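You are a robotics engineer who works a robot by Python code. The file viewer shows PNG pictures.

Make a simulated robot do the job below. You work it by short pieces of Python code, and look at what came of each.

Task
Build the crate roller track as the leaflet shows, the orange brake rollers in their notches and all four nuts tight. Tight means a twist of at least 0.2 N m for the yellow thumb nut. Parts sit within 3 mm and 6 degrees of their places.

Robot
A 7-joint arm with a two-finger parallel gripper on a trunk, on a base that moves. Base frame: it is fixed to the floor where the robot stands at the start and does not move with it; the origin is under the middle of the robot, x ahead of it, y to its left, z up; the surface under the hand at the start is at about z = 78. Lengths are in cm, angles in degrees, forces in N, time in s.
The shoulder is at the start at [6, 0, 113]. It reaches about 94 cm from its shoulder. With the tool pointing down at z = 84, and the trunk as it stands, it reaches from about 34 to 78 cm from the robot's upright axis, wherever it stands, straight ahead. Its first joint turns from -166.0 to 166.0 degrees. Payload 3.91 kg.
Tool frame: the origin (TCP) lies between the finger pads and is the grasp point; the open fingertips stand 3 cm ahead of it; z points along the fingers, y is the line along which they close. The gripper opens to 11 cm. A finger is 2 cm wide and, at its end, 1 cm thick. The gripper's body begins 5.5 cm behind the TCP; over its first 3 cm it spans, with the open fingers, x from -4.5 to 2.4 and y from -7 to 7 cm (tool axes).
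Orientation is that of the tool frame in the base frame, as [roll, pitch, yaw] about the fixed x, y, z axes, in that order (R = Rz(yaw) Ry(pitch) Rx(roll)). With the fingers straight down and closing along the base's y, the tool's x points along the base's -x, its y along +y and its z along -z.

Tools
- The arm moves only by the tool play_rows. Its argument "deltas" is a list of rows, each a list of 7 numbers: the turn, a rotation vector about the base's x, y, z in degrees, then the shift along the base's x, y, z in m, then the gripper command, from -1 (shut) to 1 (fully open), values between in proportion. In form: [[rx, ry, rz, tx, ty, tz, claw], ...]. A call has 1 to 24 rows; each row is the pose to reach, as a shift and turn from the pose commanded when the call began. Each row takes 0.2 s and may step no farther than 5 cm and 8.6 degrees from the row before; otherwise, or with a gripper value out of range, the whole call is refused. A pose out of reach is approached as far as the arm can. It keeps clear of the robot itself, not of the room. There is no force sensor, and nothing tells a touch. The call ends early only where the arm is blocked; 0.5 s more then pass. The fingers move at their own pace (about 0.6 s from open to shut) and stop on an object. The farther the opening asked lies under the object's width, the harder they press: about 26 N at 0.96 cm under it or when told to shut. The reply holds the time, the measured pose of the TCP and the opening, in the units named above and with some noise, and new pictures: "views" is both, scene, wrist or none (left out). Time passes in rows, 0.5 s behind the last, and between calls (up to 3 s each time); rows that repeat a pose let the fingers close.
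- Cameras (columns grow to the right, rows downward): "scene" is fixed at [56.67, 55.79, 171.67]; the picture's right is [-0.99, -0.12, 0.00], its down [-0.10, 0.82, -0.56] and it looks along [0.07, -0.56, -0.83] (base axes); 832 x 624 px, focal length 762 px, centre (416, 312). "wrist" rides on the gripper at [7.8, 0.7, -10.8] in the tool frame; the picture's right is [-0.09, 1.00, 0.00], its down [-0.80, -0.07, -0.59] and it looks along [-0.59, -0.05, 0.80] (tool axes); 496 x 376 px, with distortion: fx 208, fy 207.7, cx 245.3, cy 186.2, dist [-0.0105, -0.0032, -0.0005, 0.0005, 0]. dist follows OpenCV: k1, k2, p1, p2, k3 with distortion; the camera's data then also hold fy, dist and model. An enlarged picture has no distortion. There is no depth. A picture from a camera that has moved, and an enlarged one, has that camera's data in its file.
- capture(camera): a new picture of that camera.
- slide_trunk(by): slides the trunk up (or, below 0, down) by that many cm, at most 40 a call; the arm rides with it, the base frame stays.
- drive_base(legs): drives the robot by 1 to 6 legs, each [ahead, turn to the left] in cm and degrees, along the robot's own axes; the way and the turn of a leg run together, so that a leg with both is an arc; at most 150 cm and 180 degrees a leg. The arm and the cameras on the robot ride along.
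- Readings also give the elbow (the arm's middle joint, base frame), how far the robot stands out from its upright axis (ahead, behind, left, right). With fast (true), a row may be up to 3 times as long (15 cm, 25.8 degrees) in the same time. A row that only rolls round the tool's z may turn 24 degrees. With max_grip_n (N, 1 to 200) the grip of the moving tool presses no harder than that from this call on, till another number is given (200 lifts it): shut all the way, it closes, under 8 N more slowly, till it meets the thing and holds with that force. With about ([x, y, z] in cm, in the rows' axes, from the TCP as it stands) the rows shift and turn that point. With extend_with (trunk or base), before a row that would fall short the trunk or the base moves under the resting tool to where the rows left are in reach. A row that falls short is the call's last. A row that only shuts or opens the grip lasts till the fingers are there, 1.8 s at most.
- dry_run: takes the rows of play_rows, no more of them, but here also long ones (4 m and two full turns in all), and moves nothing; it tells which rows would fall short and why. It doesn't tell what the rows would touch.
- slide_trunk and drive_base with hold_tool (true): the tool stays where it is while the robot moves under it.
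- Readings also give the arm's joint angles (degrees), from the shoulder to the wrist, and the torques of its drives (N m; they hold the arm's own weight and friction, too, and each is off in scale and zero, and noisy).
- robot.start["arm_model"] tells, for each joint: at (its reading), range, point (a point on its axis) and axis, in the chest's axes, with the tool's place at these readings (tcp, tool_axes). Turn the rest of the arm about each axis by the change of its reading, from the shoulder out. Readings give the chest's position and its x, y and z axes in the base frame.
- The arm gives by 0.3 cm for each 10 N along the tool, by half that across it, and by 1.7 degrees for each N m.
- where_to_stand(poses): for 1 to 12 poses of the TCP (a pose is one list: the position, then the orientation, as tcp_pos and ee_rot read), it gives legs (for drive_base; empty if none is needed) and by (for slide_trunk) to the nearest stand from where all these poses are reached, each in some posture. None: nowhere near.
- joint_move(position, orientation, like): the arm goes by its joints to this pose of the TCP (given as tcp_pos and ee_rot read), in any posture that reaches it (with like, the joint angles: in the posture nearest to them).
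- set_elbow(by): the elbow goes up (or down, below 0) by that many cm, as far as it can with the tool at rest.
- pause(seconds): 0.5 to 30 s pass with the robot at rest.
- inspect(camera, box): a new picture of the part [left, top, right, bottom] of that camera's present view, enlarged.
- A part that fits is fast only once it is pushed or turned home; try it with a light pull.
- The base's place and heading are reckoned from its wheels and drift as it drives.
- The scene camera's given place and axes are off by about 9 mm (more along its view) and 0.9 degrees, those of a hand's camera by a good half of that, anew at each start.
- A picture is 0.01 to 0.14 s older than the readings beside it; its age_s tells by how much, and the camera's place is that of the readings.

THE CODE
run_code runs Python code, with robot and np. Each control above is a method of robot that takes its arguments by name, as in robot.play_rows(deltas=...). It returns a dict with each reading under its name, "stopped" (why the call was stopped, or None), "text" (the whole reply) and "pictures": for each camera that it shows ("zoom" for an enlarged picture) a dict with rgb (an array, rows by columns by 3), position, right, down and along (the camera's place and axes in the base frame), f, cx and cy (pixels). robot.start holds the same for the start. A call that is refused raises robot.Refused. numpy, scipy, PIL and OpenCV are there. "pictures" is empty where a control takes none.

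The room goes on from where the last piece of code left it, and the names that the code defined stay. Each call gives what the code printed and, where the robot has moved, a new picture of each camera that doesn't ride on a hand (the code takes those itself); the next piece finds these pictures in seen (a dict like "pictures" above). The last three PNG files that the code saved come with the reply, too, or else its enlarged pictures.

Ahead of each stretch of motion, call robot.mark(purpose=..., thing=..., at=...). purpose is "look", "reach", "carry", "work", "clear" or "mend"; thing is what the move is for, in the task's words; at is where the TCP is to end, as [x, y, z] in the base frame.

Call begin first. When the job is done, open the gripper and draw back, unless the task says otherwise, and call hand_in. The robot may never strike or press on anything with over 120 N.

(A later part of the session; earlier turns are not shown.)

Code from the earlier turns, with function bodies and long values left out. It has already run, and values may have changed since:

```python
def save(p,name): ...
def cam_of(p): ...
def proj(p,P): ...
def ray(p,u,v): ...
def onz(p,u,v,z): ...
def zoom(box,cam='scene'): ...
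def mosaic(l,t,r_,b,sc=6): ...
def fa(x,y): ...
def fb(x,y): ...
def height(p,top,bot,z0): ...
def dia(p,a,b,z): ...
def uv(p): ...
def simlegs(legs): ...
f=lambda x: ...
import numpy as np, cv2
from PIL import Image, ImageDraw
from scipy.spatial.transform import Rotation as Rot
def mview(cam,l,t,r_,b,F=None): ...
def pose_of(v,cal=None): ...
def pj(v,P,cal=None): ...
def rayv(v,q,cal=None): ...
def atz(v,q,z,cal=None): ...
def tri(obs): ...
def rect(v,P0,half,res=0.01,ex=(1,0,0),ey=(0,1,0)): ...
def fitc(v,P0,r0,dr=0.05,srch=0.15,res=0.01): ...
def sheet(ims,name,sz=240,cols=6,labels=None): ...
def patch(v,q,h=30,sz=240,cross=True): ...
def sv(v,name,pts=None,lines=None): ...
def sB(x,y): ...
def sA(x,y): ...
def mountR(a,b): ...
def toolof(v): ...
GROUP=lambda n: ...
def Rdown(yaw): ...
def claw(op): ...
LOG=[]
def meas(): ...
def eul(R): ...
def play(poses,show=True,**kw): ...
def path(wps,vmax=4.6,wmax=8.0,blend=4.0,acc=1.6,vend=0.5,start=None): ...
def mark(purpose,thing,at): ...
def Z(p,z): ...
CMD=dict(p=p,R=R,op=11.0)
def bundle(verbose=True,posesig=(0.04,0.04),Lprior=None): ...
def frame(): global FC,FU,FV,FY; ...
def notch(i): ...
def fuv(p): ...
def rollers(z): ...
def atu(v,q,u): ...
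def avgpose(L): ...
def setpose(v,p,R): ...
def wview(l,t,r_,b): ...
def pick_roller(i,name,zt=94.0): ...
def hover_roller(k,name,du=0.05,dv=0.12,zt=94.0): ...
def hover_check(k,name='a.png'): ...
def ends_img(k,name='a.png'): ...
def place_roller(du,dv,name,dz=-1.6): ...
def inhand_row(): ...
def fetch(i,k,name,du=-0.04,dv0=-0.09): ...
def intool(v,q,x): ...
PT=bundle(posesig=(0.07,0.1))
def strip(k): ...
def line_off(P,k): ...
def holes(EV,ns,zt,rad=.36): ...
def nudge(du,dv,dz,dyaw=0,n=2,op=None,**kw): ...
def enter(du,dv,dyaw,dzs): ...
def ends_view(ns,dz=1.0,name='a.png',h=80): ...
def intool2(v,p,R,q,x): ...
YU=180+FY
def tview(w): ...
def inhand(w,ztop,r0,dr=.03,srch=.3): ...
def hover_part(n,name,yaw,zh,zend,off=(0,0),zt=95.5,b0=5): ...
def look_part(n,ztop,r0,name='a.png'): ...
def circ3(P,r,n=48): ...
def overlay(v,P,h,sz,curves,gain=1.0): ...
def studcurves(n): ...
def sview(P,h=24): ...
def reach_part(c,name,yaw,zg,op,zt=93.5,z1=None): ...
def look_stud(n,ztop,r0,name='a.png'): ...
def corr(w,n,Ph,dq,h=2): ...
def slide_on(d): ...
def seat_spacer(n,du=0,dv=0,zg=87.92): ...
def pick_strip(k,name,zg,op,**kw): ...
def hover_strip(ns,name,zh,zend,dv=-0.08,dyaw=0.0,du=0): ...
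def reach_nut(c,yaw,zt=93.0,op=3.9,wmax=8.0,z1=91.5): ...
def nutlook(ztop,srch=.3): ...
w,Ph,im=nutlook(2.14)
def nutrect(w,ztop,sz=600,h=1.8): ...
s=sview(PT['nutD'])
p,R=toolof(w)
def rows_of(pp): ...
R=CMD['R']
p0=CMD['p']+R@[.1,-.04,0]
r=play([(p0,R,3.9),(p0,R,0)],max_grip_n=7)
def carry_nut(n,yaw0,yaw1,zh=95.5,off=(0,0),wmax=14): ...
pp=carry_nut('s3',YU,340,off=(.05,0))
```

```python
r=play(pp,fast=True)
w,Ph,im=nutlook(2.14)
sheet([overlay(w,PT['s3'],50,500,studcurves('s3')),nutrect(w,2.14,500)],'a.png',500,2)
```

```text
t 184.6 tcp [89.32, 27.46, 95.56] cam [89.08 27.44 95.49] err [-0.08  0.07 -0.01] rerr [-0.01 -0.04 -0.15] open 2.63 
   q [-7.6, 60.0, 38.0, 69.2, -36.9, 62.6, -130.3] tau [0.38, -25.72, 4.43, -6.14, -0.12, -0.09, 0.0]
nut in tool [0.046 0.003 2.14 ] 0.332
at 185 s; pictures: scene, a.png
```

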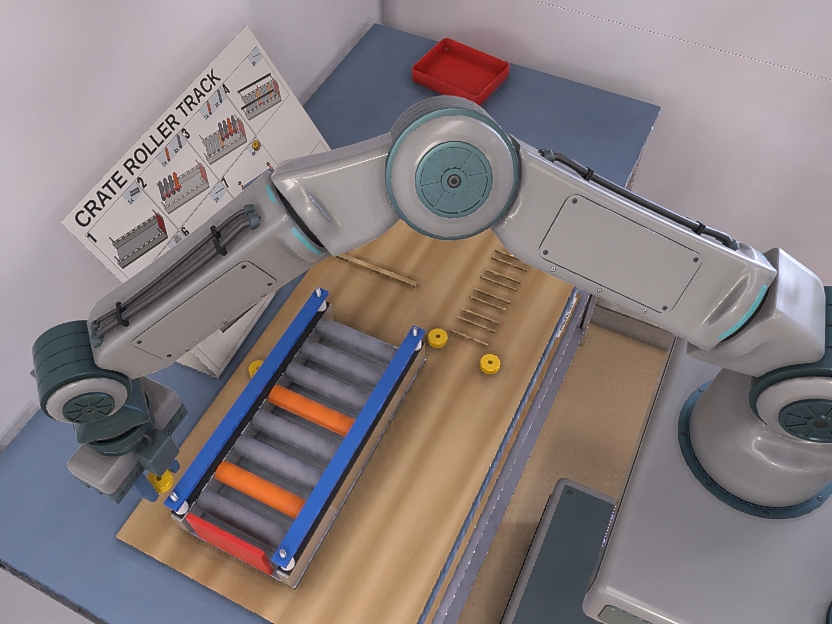

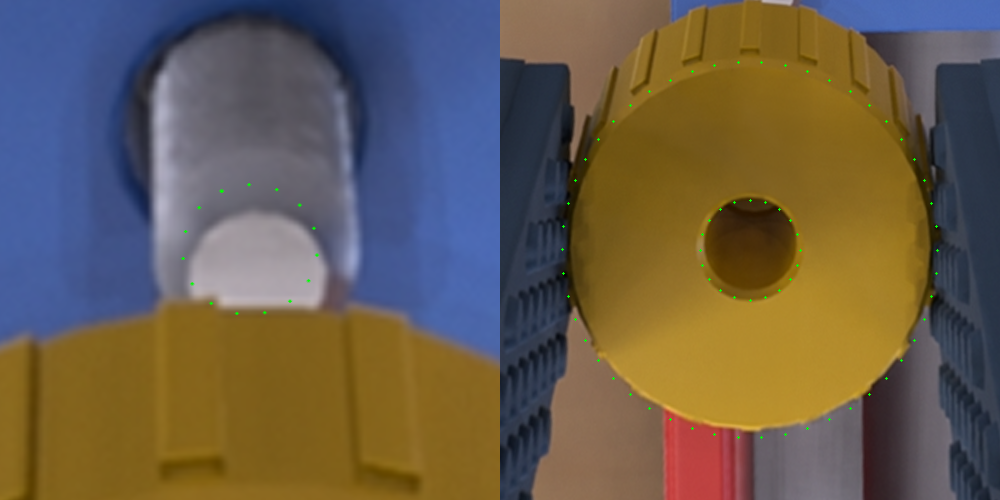

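```python
Ph=np.array([.03,0,2.14])
d=corr(w,'s3',Ph,(7,25),h=1.4)
zt=CMD['p'][2]-2.14
s=sview(Z(PT['s3'],zt-1.5),30)
q,P,rr,im=fitc(s,Z(PT['s3'],zt),.35,dr=.02,srch=.24);print([(dz,(fuv(atz(s,q,zt+dz))-fuv(PT['s3']))[:2].round(3).tolist()) for dz in(-.15,0,.15)])
sheet([overlay(s,Z(PT['s3'],zt-1.5),130,600,[circ3(Z(PT['s3'],zt),1.33,40)]),im],'a.png',600,2)
```

```text
move -0.109 -0.069 gap 3.37
[(-0.15, [0.122, 0.129]), (0, [0.155, 0.052]), (0.15, [0.187, -0.025])]
at 185 s; pictures: a.png
```

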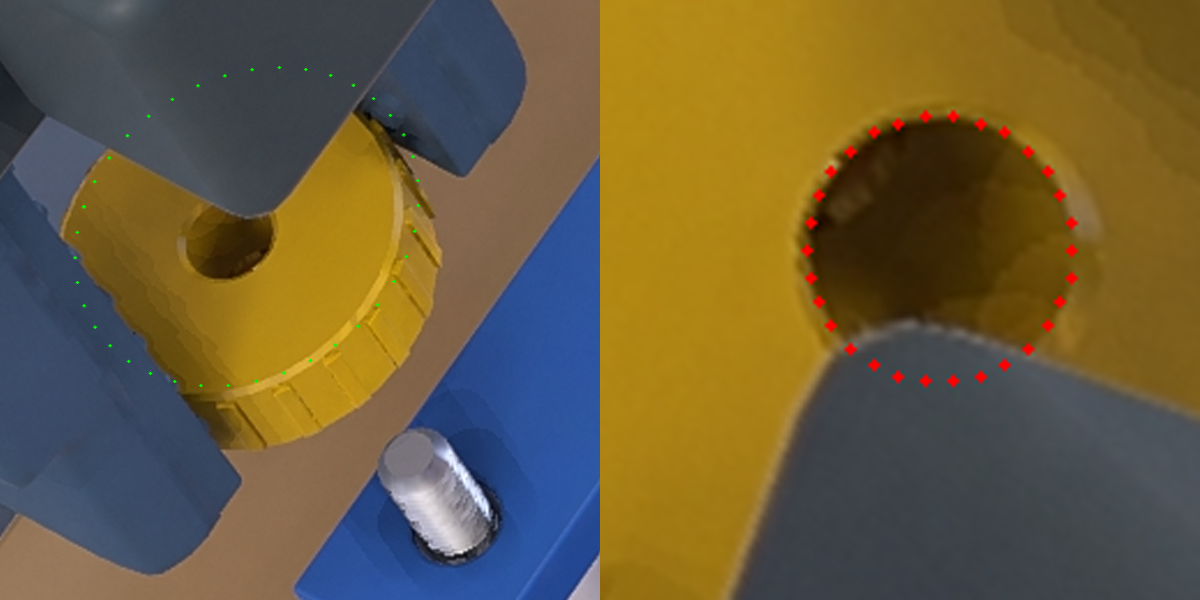

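```python
def nutscene(n,zt,name='a.png'):
    s=sview(Z(PT[n],zt-.7),30)
    q,P,rr,im=fitc(s,Z(PT[n],zt),.35,dr=.02,srch=.21);print([(dz,(fuv(atz(s,q,zt+dz))-fuv(PT[n]))[:2].round(3).tolist()) for dz in(-.15,0,.15)])
    return overlay(s,Z(PT[n],zt-.7),110,500,[circ3(Z(PT[n],zt),1.33,40),circ3(Z(PT[n],zt),.36,14)])
r=enter(-0.09,-0.05,0,(-.6,-1.6,-2.5,-2.95,-3.1))
im=nutscene('s3',CMD['p'][2]-2.14)
w,P_,_=nutlook(2.14)
sheet([im,nutrect(w,2.14,500,2.4)],'a.png',500,2)
```

```text
t 185.8 tcp [89.24, 27.36, 92.4] cam [88.9  27.29 92.34] err [-0.18 -0.01 -0.06] rerr [-0.11  0.05 -0.19] open 2.63 
   q [-7.9, 62.3, 36.8, 69.8, -38.0, 59.6, -129.6] tau [-0.27, -26.24, 4.73, -6.12, -0.1, -0.1, -0.03]
[(-0.15, [-0.047, 0.001]), (0, [-0.015, -0.073]), (0.15, [0.016, -0.147])]
nut in tool [0.046 0.003 2.14 ] 0.332
at 186 s; pictures: scene, a.png
```

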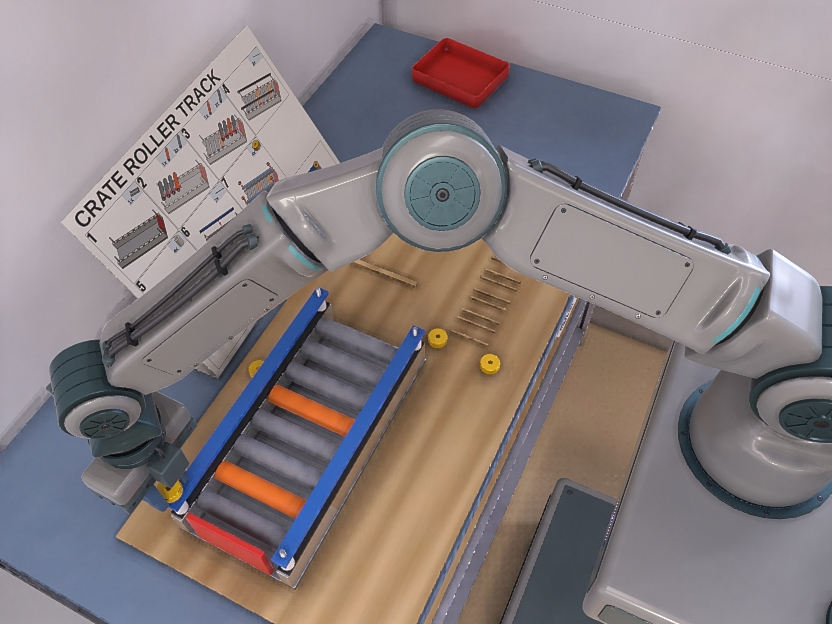

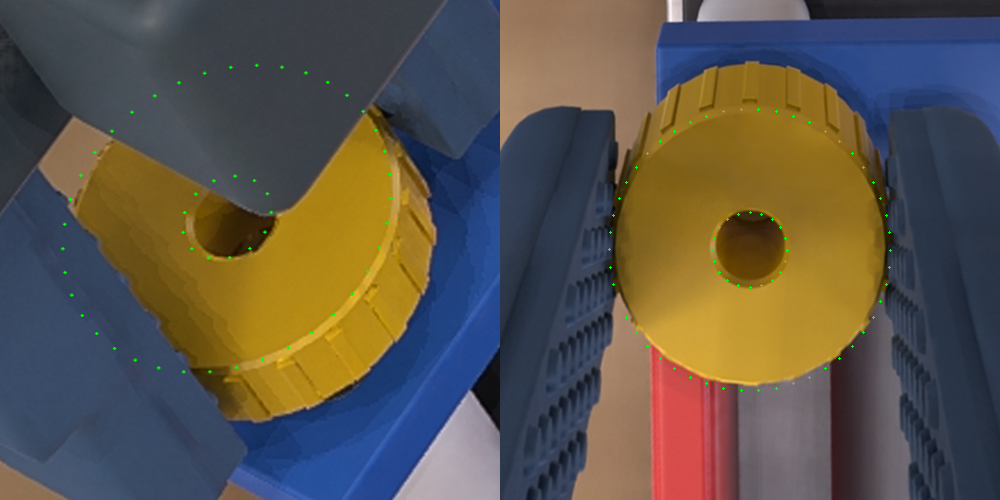

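```python
def nutz(n,zg,srch=.12):
    """height of the nut's top, taking it to be on the stud's axis"""
    s=sview(Z(PT[n],zg-.5),26)
    q,P,rr,im=fitc(s,Z(PT[n],zg),.35,dr=.02,srch=srch)
    zs=np.arange(zg-1,zg+1,.01);e=[np.linalg.norm(atz(s,q,z)[:2]-PT[n][:2]) for z in zs];z=zs[int(np.argmin(e))]
    print('nut top z',round(z,2),'off axis',round(min(e),3),'r',round(rr,3))
    return z,overlay(s,Z(PT[n],z-.5),100,500,[circ3(Z(PT[n],z),1.33,40),circ3(Z(PT[n],z),.36,14)])
r=enter(0.01,0.04,0,(-.2,-.4,-.65))
z,im=nutz('s3',CMD['p'][2]-2.14)
w,P_,_=nutlook(2.14)
sheet([im,nutrect(w,2.14,500,2.4)],'a.png',500,2)
```

```text
t 186.7 tcp [89.28, 27.49, 91.8] cam [89.11 27.34 91.76] err [-0.02  0.04  0.01] rerr [-0.03  0.04 -0.25] open 2.63 
   q [-8.1, 62.9, 36.6, 69.5, -38.1, 59.4, -129.6] tau [-0.37, -26.16, 4.58, -6.13, -0.16, -0.18, 0.03]
nut top z 89.75 off axis 0.04 r 0.337
nut in tool [0.046 0.003 2.14 ] 0.332
at 187 s; pictures: scene, a.png
```

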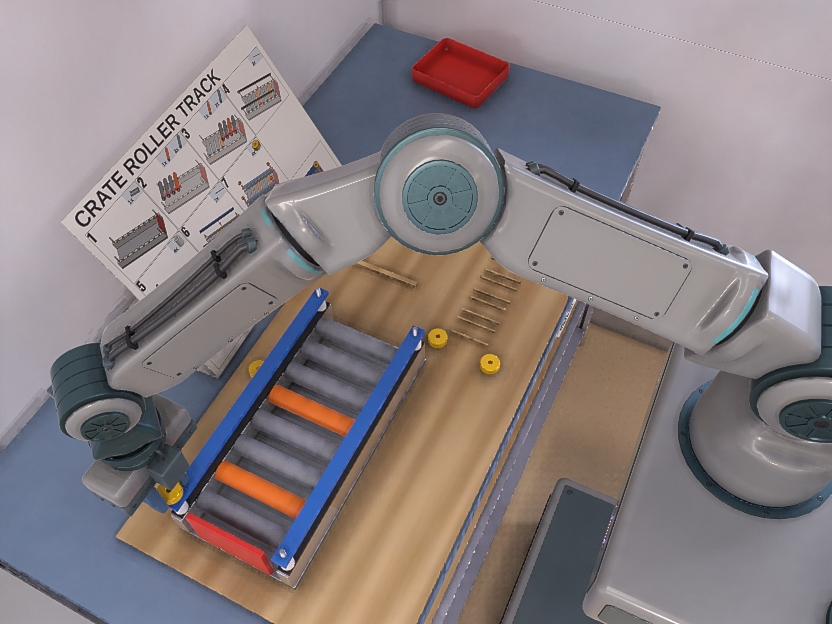

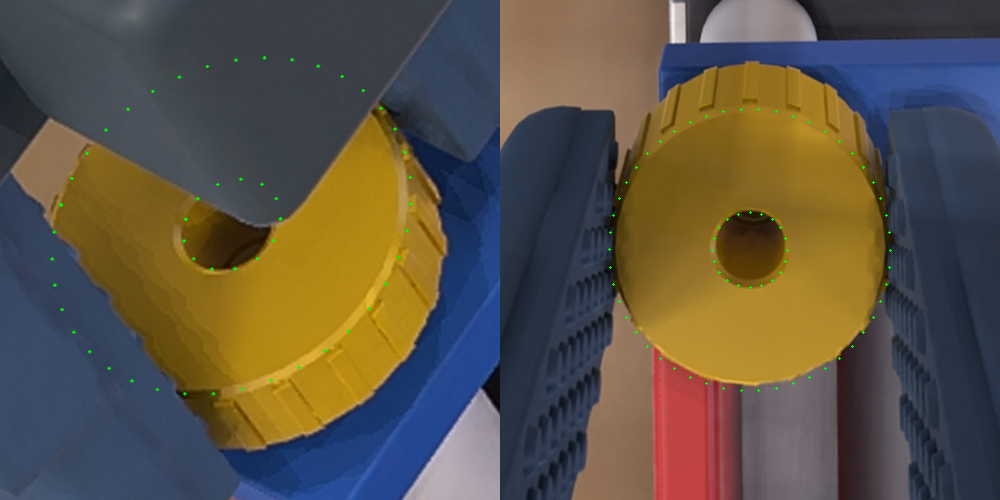

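```python
r=enter(-0.01,-0.01,0,(-.2,-.4))
z,im=nutz('s3',CMD['p'][2]-2.1)
w,P_,_=nutlook(2.14)
sheet([im,nutrect(w,2.14,500,2.4)],'a.png',500,2)
```

```text
t 187.3 tcp [89.16, 27.55, 91.5] cam [88.92 27.44 91.46] err [-0.19  0.15  0.11] rerr [-0.02  0.08 -0.27] open 2.66 
   q [-8.2, 63.2, 36.5, 69.6, -38.3, 59.1, -129.5] tau [-0.54, -25.47, 4.54, -6.26, -0.19, -0.47, 0.02]
nut top z 89.2 off axis 0.003 r 0.338
nut in tool [0.034 0.007 2.14 ] 0.332
at 187 s; pictures: scene, a.png
```

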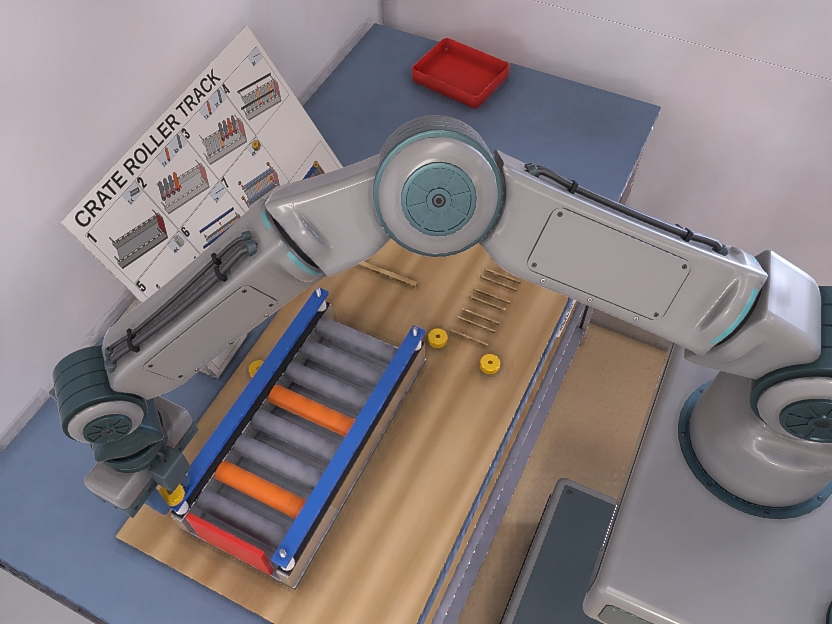

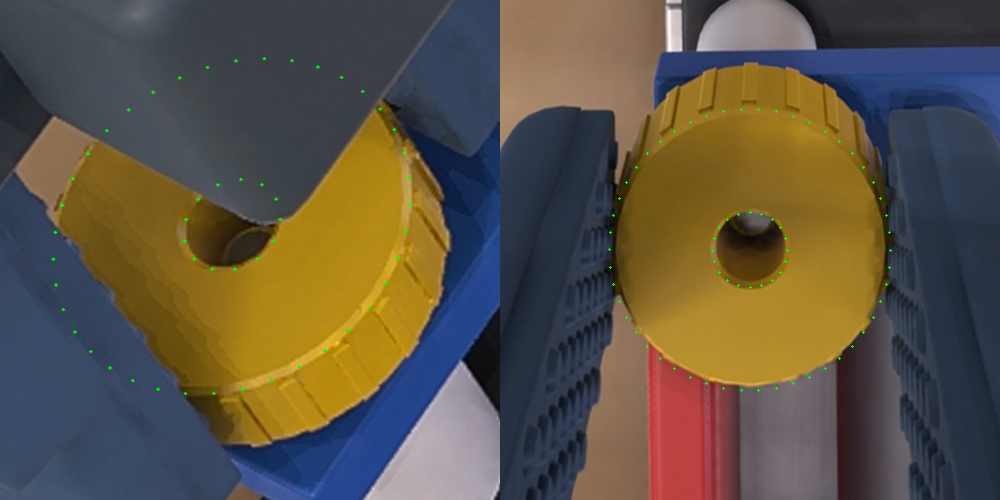

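```python
def twist(deg,dz=0.0,op=None,step=20,shift=(0,0,0),show=True,pre=(),post=(),**kw):
    """turn about the vertical by deg (unwrapped), eased; pre/post: openings held at the start/end pose"""
    op=CMD['op'] if op is None else op
    n=max(1,int(np.ceil(abs(deg)/step))+1)
    wgt=np.ones(n)
    if n>2: wgt[0]=wgt[-1]=.5
    f=np.cumsum(wgt)/wgt.sum();sh=np.array(shift,float)+[0,0,dz]
    rows=[[0,0,0,0,0,0,claw(o)] for o in pre]+[[0,0,float(deg*a),*map(float,sh*a/100),claw(op)] for a in f]
    rows+=[rows[-1][:6]+[claw(o)] for o in post]
    out=robot.play_rows(deltas=rows,**(dict(fast=True) if (np.any(sh) and step>8.5) else {}),**kw)
    CMD.update(p=CMD['p']+sh,R=Rot.from_euler('z',deg,degrees=True).as_matrix()@CMD['R'],op=post[-1] if post else op)
    p,R=meas();LOG.append(dict(r={k:v for k,v in out.items() if k not in('pictures','text')},p=p,R=R,cp=CMD['p'].copy(),cR=CMD['R'].copy()))
    if out['stopped']: print('STOPPED',out['text']);raise RuntimeError('stopped')
    if show: print('t',out['time_s'],'err',((p+out['tcp_pos'])/2-CMD['p']).round(2),'z',round(CMD['p'][2],2),'yaw',round(eul(CMD['R'])[2]%360,1),'rerr',np.degrees(Rot.from_matrix(R@CMD['R'].T).as_rotvec()).round(2),'open',out['opening'],'\n   q',out['joint angles'],'tau',out['joint torques'])
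    return out
mark('work','yellow thumb nut',CMD['p']-[0,0,.6])
r=twist(-320,dz=-0.2,step=17)
z,im=nutz('s3',89.1,.18)
w,P_,_=nutlook(2.14)
sheet([im,nutrect(w,2.14,500,2.4)],'a.png',500,2)
```

```text
t 191.7 err [ 0.07 -0.01  0.18] z 91.15 yaw 20.0 rerr [ 0.28 -0.18 -0.14] open 2.66 
   q [-43.0, 61.3, -30.0, 69.8, 32.1, 56.7, 150.2] tau [0.83, -23.68, -4.3, -5.35, -0.19, -0.4, 0.03]
nut top z 89.01 off axis 0.199 r 0.269
nut in tool [ 0.036 -0.     2.14 ] 0.331
at 192 s; pictures: scene, a.png
```

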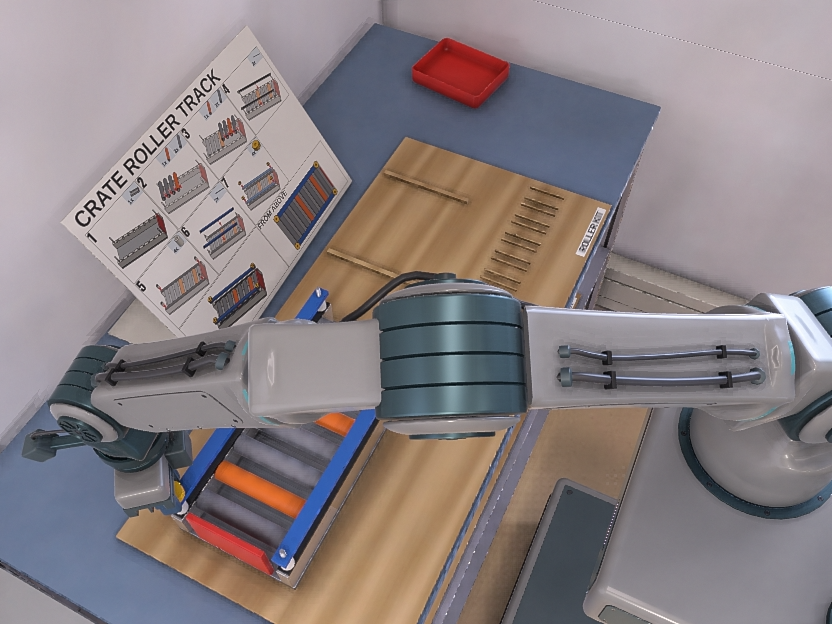

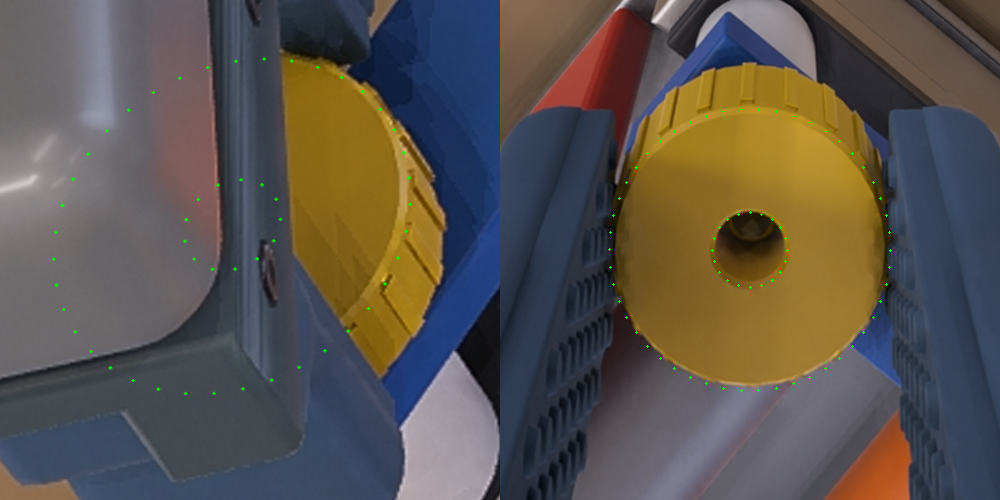

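```python
def holeview(w,ztop,sz=400):
    P,rr,_=inhand(w,ztop,.34,srch=.24)
    im=rect(tview(w),P,.6,1.2/sz,ex=(0,1,0),ey=(1,0,0)).copy()
    im=np.clip(im.astype(float)*1.6,0,255).astype(np.uint8)
    for k in range(-4,5): cv2.line(im,(0,int(sz/2+k*sz/12)),(12,int(sz/2+k*sz/12)),(0,255,0),1)
    return P,im
_,h1=holeview(w,2.14)
r=twist(320,op=3.7,step=23.9,pre=(3.7,))
w=wview(180,95,310,205);P,h2=holeview(w,2.05);print(P)
z,im=nutz('s3',89.1,.18)
sheet([h1,h2,nutrect(w,2.05,400,2.4),im],'a.png',400,4)
```

```text
t 195.6 err [0.06 0.14 0.03] z 91.15 yaw 340.0 rerr [-0.05  0.18 -0.04] open 3.64 
   q [-7.8, 63.7, 37.4, 69.5, -39.3, 59.3, -129.2] tau [-0.49, -26.3, 4.55, -6.05, 0.03, 0.1, 0.03]
[-0.009   0.0047  2.05  ]
nut top z 89.11 off axis 0.008 r 0.334
at 196 s; pictures: scene, a.png
```

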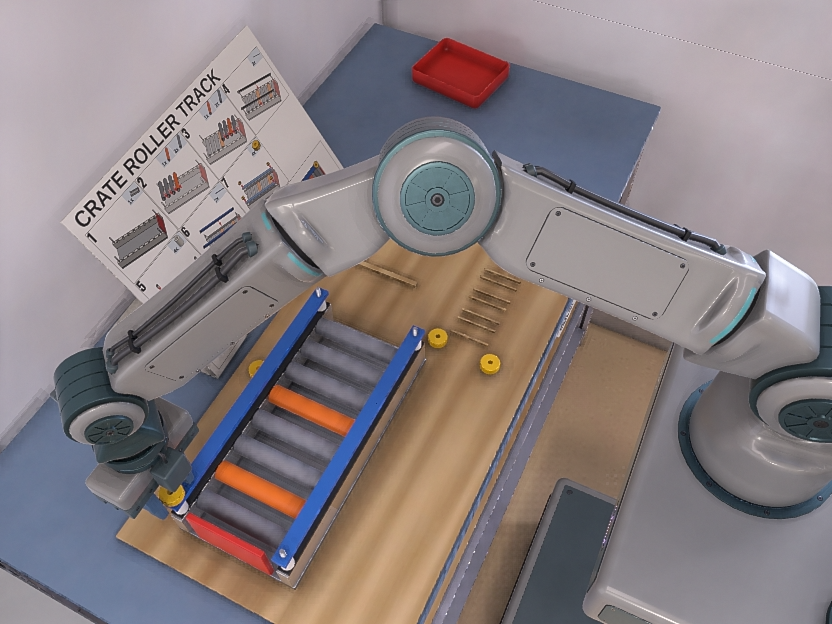

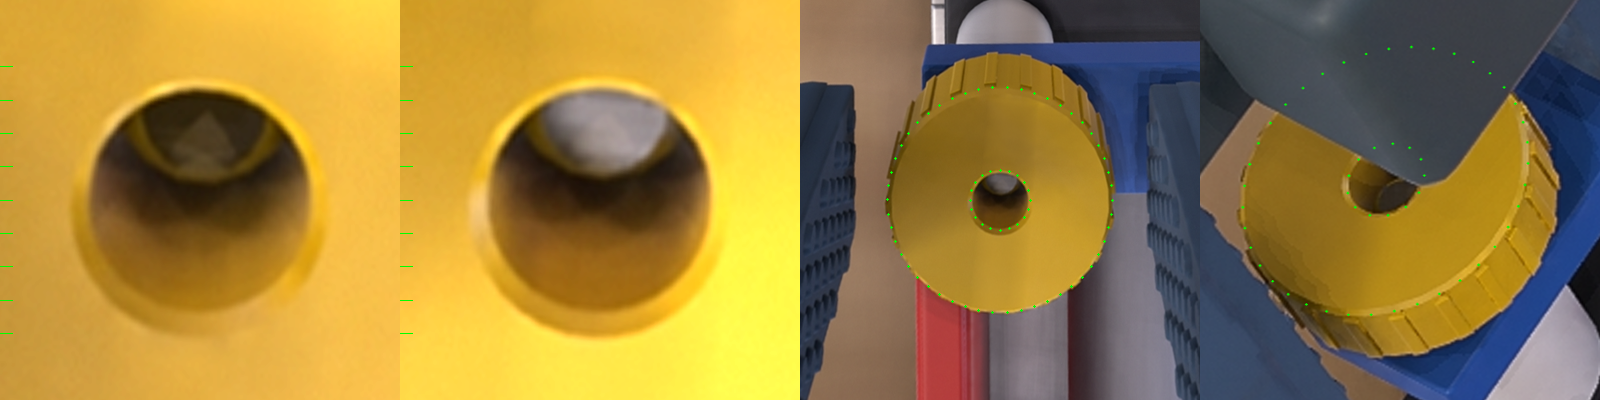

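```python
def stroke(deg,grip,ztop,dz=None):
    dz=-0.1*deg/360 if dz is None else dz
    r=twist(-deg,dz=dz,op=0,step=23.9,pre=(0,),max_grip_n=grip)
    w=wview(200,115,290,195);P,h=holeview(w,ztop);print('   nut',P.round(3));return r,h
def back(deg): return twist(deg,op=3.6,step=23.9,pre=(3.6,),show=False)
H=[]
r,h=stroke(330,7,2.05);H.append(h)
for i in range(2):
    if abs(r['joint torques'][6])>.1: break
    back(360);r,h=stroke(360,7,2.05);H.append(h)
sheet(H,'a.png',400,4)
```

```text
t 200.0 err [-0.03  0.05 -0.01] z 91.06 yaw 10.0 rerr [-0.    0.35 -0.3 ] open 2.65 
   q [-44.3, 62.5, -32.8, 69.3, 34.6, 58.0, 159.4] tau [0.05, -26.55, -4.84, -7.43, 0.07, -0.67, -0.01]
   nut [0.035 0.001 2.05 ]
t 208.7 err [-0.01  0.    0.01] z 90.96 yaw 10.0 rerr [ 0.06  0.14 -0.35] open 2.66 
   q [-44.0, 62.4, -32.0, 69.5, 34.2, 57.4, 159.6] tau [-0.73, -26.26, -4.25, -6.65, 0.08, -0.11, 0.03]
   nut [-0.049  0.002  2.05 ]
t 217.8 err [0.04 0.09 0.01] z 90.86 yaw 10.0 rerr [0.28 0.31 0.05] open 2.67 
   q [-43.8, 62.4, -31.8, 69.4, 33.9, 57.5, 159.4] tau [-0.3, -28.0, -4.65, -7.55, 0.05, -0.25, 0.0]
   nut [-0.032  0.002  2.05 ]
at 218 s; pictures: scene, a.png
```

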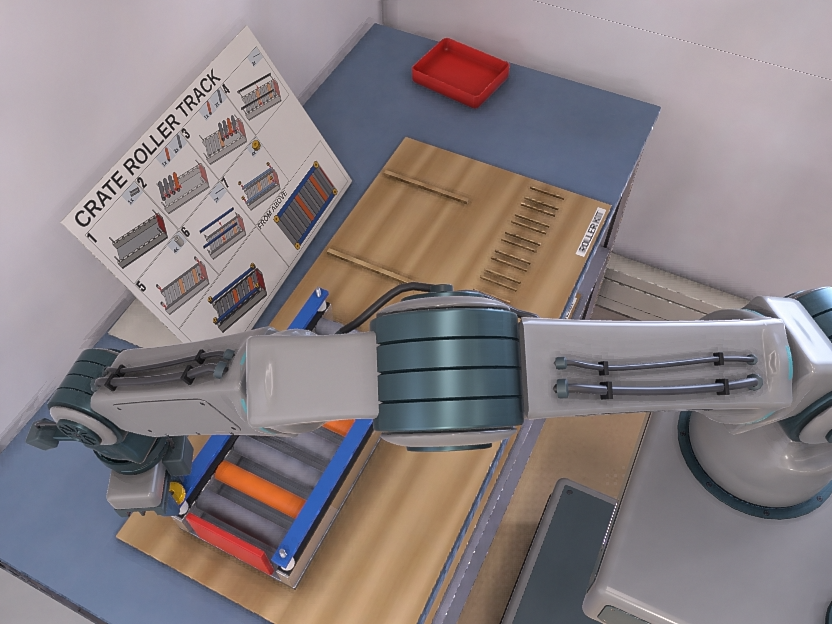

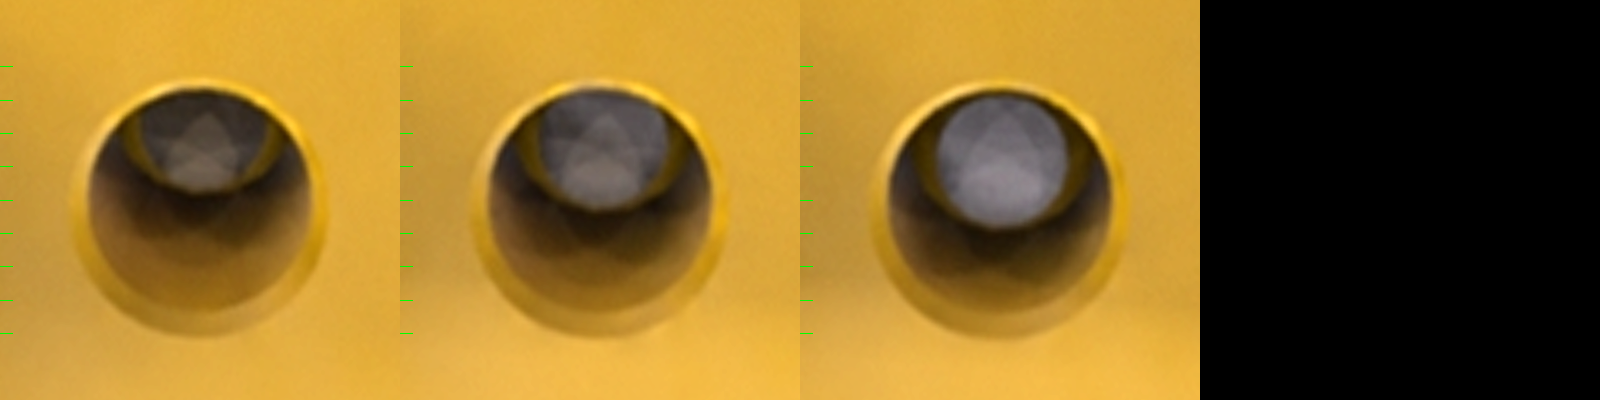

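```python
H=[]
for i in range(2):
    back(360);r,h=stroke(360,7,2.05);H.append(h)
    if abs(r['joint torques'][6])>.09: break
sheet(H,'a.png',400,4)
```

```text
t 226.8 err [ 0.04  0.07 -0.06] z 90.76 yaw 10.0 rerr [0.19 0.08 0.16] open 2.64 
   q [-43.9, 62.5, -31.7, 69.5, 34.0, 57.1, 159.2] tau [-0.04, -26.39, -4.27, -6.39, -0.07, -0.04, 0.15]
   nut [-0.071 -0.001  2.05 ]
at 227 s; pictures: scene, a.png
```

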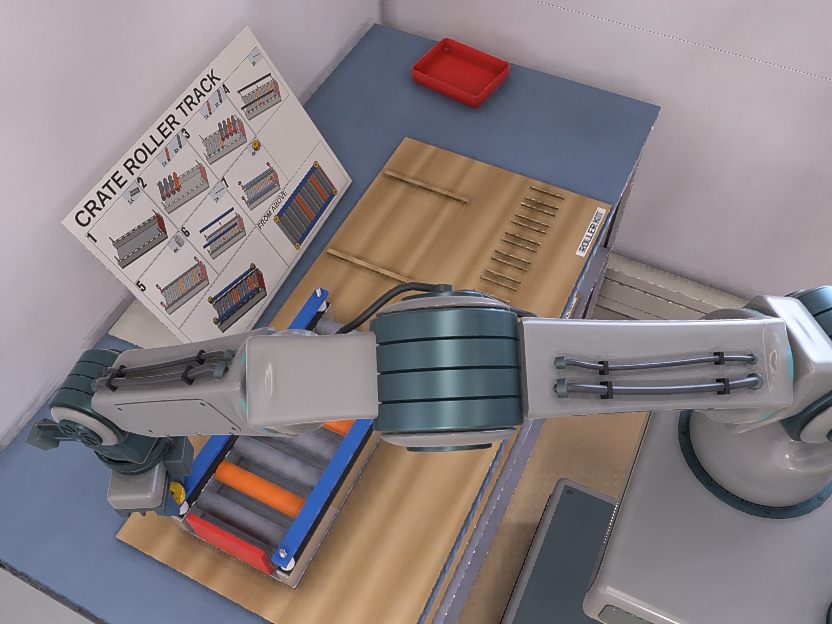

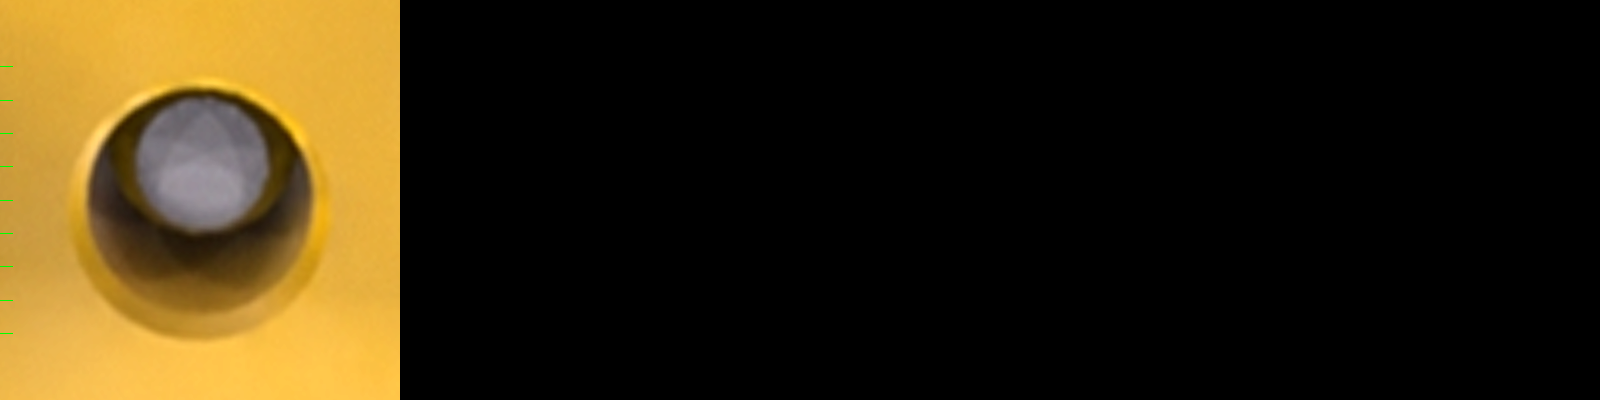

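```python
back(170)
r=twist(0,op=0,max_grip_n=18)
w0=wview(180,95,310,205)
r=twist(-25,op=0,step=8)
w1=wview(180,95,310,205)
sheet([nutrect(w0,2.0,500),nutrect(w1,2.0,500)],'a.png',500,2)
```

```text
t 230.7 err [ 0.05  0.09 -0.03] z 90.76 yaw 180.0 rerr [-0.03 -0.26 -0.09] open 2.61 
   q [-24.7, 58.3, 4.6, 69.8, -5.0, 51.9, 11.8] tau [-1.01, -25.94, 0.45, -7.08, -0.11, 0.19, 0.12]
t 232.2 err [0.06 0.04 0.07] z 90.76 yaw 155.0 rerr [-0.26 -0.19  0.28] open 2.46 
   q [-27.8, 58.3, -1.0, 69.7, 0.9, 52.0, 33.0] tau [-0.57, -26.24, 0.04, -6.96, 0.31, 0.07, 0.24]
at 232 s; pictures: scene, a.png
```

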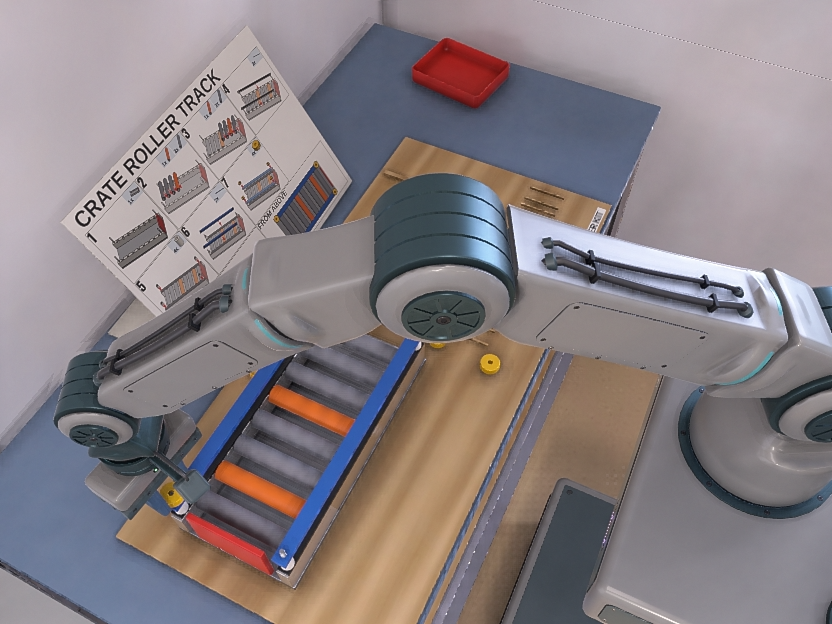

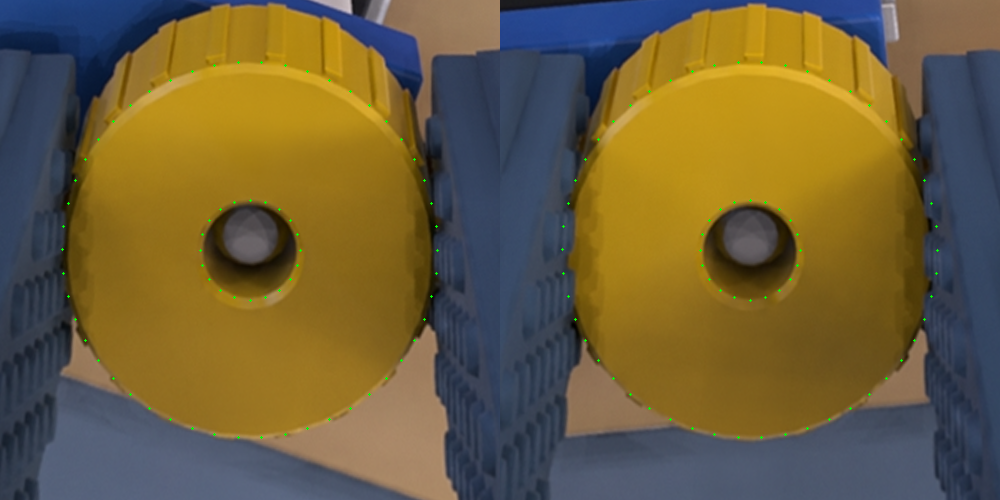

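```python
r=twist(-12,op=0,step=4,pre=(0,),max_grip_n=200)
w2=wview(180,95,310,205)
def ribs(w,ztop=2.0):
    P,_,_=inhand(w,ztop,.34,srch=.21);tv=tview(w)
    th=np.radians(np.arange(-50,50,.1));zz=np.linspace(ztop+.15,ztop+.85,60)
    pts=np.array([[P[0]+1.35*np.cos(t),P[1]+1.35*np.sin(t),z] for z in zz for t in th])
    q=(pj(tv,pts)-.5).astype(np.float32).reshape(60,-1,2)
    return cv2.remap(w['rgb'],q[...,0],q[...,1],cv2.INTER_CUBIC)
Image.fromarray(np.vstack([ribs(x) for x in (w0,w1,w2)])).save('a.png')
```

```text
t 233.5 err [0.08 0.11 0.07] z 90.76 yaw 143.0 rerr [-0.08 -0.07  0.85] open 2.47 
   q [-29.2, 58.3, -3.5, 69.6, 3.7, 52.2, 42.8] tau [-0.23, -26.11, -0.69, -7.14, 0.4, -0.01, 0.43]
at 233 s; pictures: scene, a.png
```

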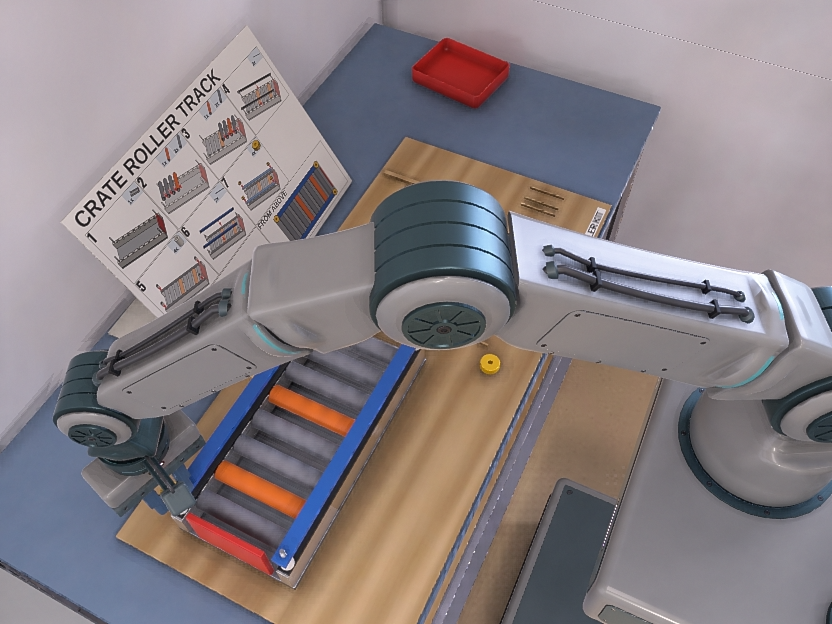

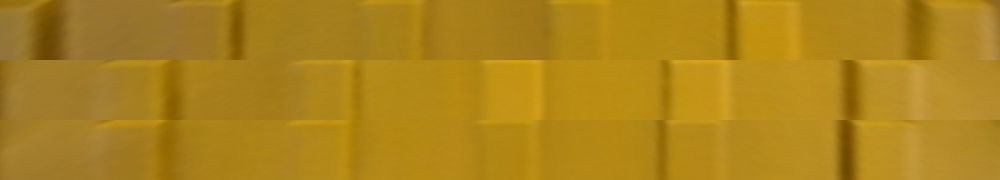

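```python
mark('clear','yellow thumb nut',Z(CMD['p'],93.5))
r=play([(CMD['p'],CMD['R'],3.9)])
r=play(reach_nut(PT['nutC'],YU,zt=93.5))
w=wview(180,95,310,205)
ims=[]
for n in ('s0','s2'):
    s=sview(PT[n]);q,P,rr,im=fitc(s,PT[n],.195,dr=.015,srch=.15);print(n,(P-PT[n]).round(3),round(rr,3))
s=sview(PT['s3']);sheet([nutrect(w,2.14,500),overlay(s,PT['s3']-[0,0,1],110,500,[circ3(Z(PT['s3'],88.8),1.33,40)])],'a.png',500,2)
```

```text
t 234.0 tcp [89.21, 27.42, 90.78] cam [89.16 27.18 90.63] err [ 0.05 -0.11 -0.13] rerr [-0.16  0.06  0.04] open 3.97 
   q [-29.3, 58.4, -3.7, 69.5, 3.9, 52.2, 43.5] tau [-0.46, -26.47, -0.61, -7.16, 0.05, 0.08, 0.02]
t 236.7 tcp [85.96, 5.33, 82.68] cam [85.95  5.12 82.43] err [ 0.05 -0.13 -0.07] rerr [ 0.06 -0.1   0.12] open 3.97 
   q [-6.4, 63.1, 0.6, 75.7, -0.7, 41.1, 8.2] tau [-0.16, -26.27, 0.22, -6.2, -0.03, 0.13, -0.02]
s0 [-0.02  -0.001  0.   ] 0.217
s2 [ 0.008 -0.002  0.   ] 0.197
at 237 s; pictures: scene, a.png
```

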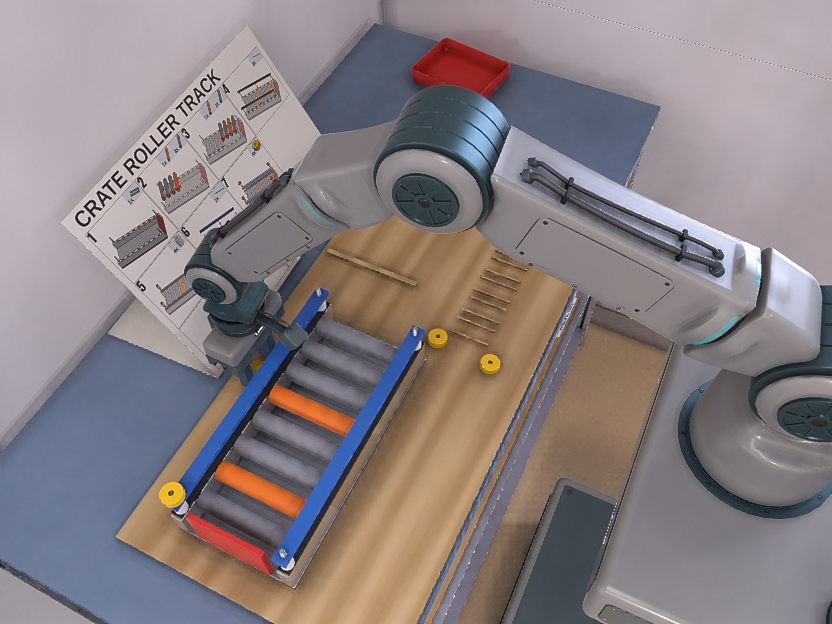

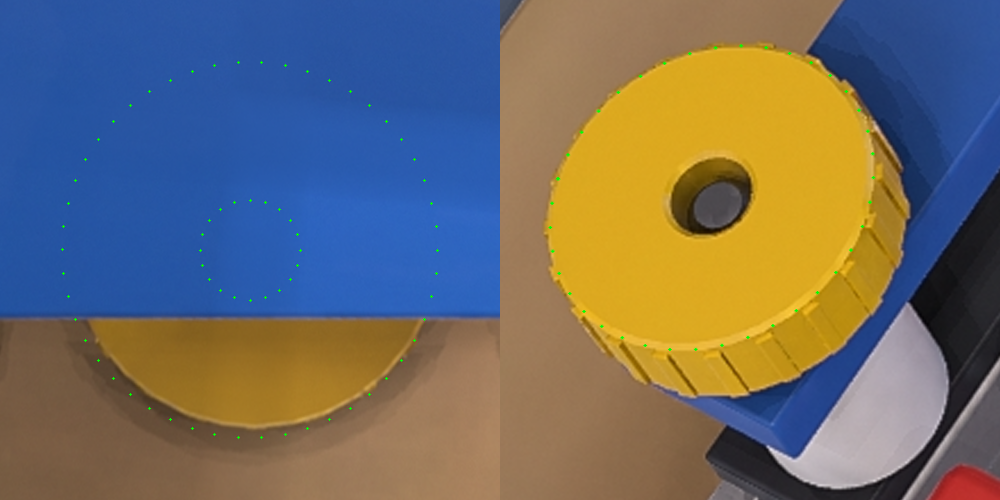

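```python
R=CMD['R'];p0=CMD['p']+R@[.03,.03,0]
r=play([(p0,R,0)],max_grip_n=7);assert 2.55<r['opening']<2.9
pp=carry_nut('s1',YU,340,zh=95.7,off=(.03,0))
print(robot.dry_run(deltas=rows_of(pp[:24]))['text'])
r=play(pp,fast=True)
def hover_look(n):
    w,Ph,im=nutlook(2.14)
    zt=CMD['p'][2]-2.14;s=sview(Z(PT[n],zt-1.5),30)
    sheet([overlay(w,PT[n],50,500,studcurves(n)[:1]),nutrect(w,2.14,500),overlay(s,Z(PT[n],zt-1.5),130,500,[circ3(Z(PT[n],zt),1.33,40),circ3(Z(PT[n],zt),.36,14)])],'a.png',500,3)
    return w,Ph-[.015,0,0]
w,Ph=hover_look('s1')
```

```text
t 237.8 tcp [85.87, 5.34, 82.51] cam [85.89  5.12 82.63] err [-0.   -0.18  0.13] rerr [ 0.04 -0.14  0.07] open 2.67 
   q [-6.4, 63.1, 0.6, 75.9, -0.7, 41.0, 8.2] tau [0.1, -27.16, 0.13, -5.92, -0.04, -0.06, -0.04]
every row is in reach
t 242.0 tcp [78.34, -3.21, 95.61] cam [78.13 -3.21 95.66] err [-0.13  0.17 -0.04] rerr [ 0.06 -0.11  0.04] open 2.67 
   q [30.5, 51.3, 41.8, 90.9, -40.2, 53.5, -153.3] tau [-0.43, -22.4, 5.0, -6.03, -0.05, -0.04, 0.01]
nut in tool [0.06  0.002 2.14 ] 0.335
at 242 s; pictures: scene, a.png
```

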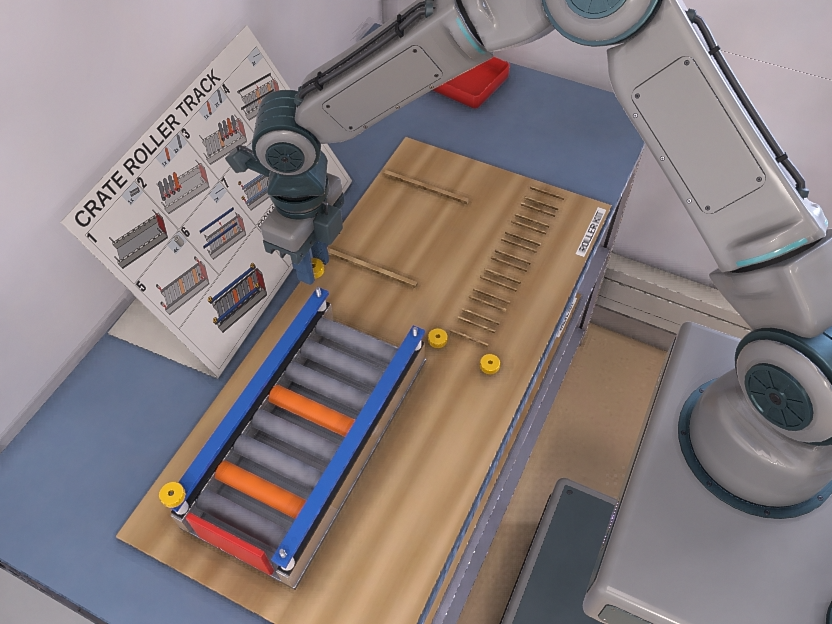

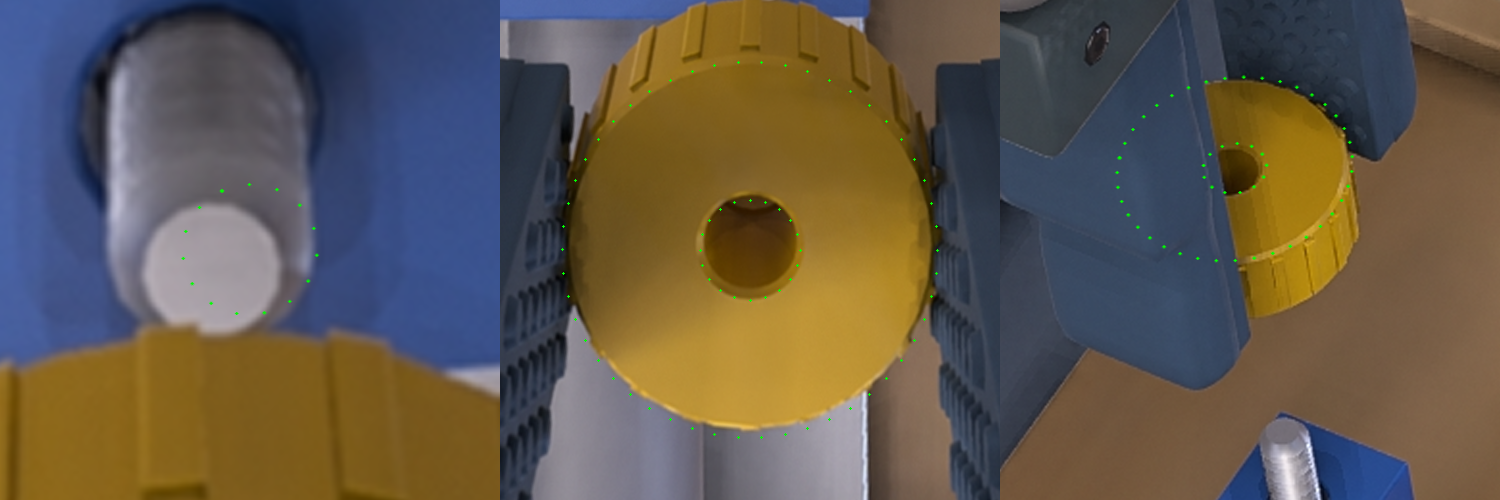

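```python
d=corr(w,'s1',Ph,(-39,18),h=1.6)
def nut_on(d,f=.6,zend=91.3):
    z0=CMD['p'][2]
    enter(f*(d@FU),f*(d@FV),0,[z-z0 for z in (z0-.6,94.0,93.0,92.55,92.3,92.05,91.75,91.5,zend)])
    w=wview(180,95,310,205);P,h=holeview(w,2.14);print('nut in tool',P.round(3));return w,h
w,h=nut_on(d)
s=sview(Z(PT['s1'],88.8))
sheet([h,nutrect(w,2.14,400,2.4),overlay(s,Z(PT['s1'],88.7),100,400,[circ3(Z(PT['s1'],89.2),1.33,40),circ3(Z(PT['s1'],89.2),.36,14)])],'a.png',400,3)
```

```text
move -0.034 0.019 gap 3.28
t 244.2 tcp [78.29, -3.28, 91.29] cam [78.13 -3.34 91.3 ] err [-0.14  0.06  0.  ] rerr [-0.05 -0.13  0.08] open 2.67 
   q [28.9, 55.1, 39.1, 91.2, -42.8, 49.5, -151.5] tau [0.35, -23.38, 5.3, -4.96, 0.05, -0.15, -0.07]
nut in tool [0.042 0.003 2.14 ]
at 244 s; pictures: scene, a.png
```

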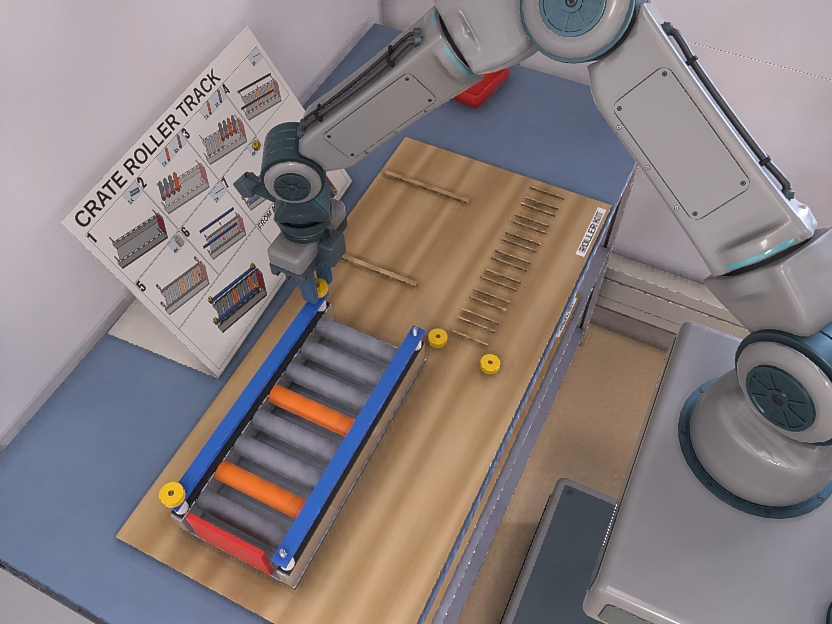

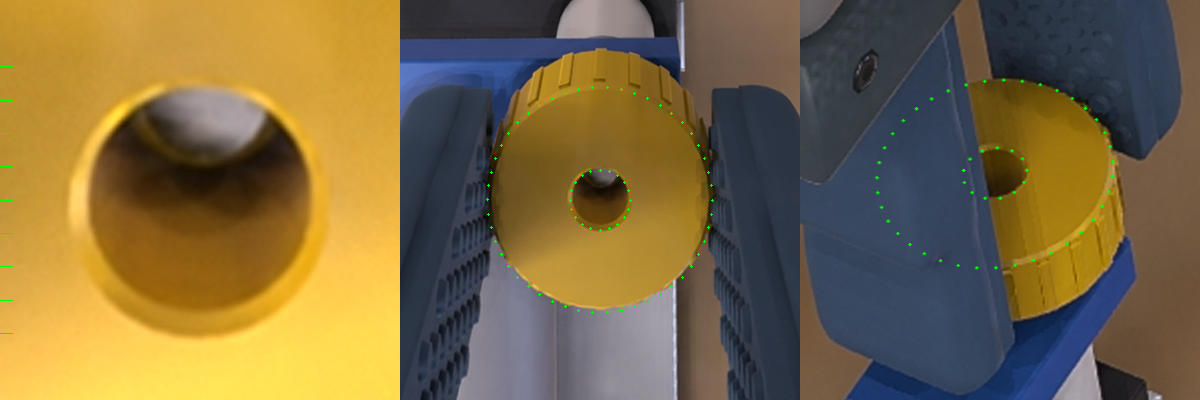

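```python
print(robot.dry_run(deltas=[[0,0,-a,0,0,0,-1] for a in (60,120,180,240,300,340,355)])['text'])
mark('work','yellow thumb nut',CMD['p']-[0,0,.5])
H=[]
r=twist(-355,dz=-0.15,op=0,step=22)
w=wview(200,115,290,195);P,h=holeview(w,2.1);H.append(h);print(P)
sheet(H,'a.png',300,4)
```

```text
every row is in reach
t 248.2 err [-0.1   0.1   0.07] z 91.15 yaw 345.0 rerr [-0.08  0.09 -0.29] open 2.68 
   q [-24.0, 56.4, -41.8, 90.9, 45.5, 50.9, 141.8] tau [-1.99, -23.62, -4.6, -6.49, 0.57, -0.07, -0.02]
[0.0115 0.0125 2.1   ]
at 248 s; pictures: scene, a.png
```

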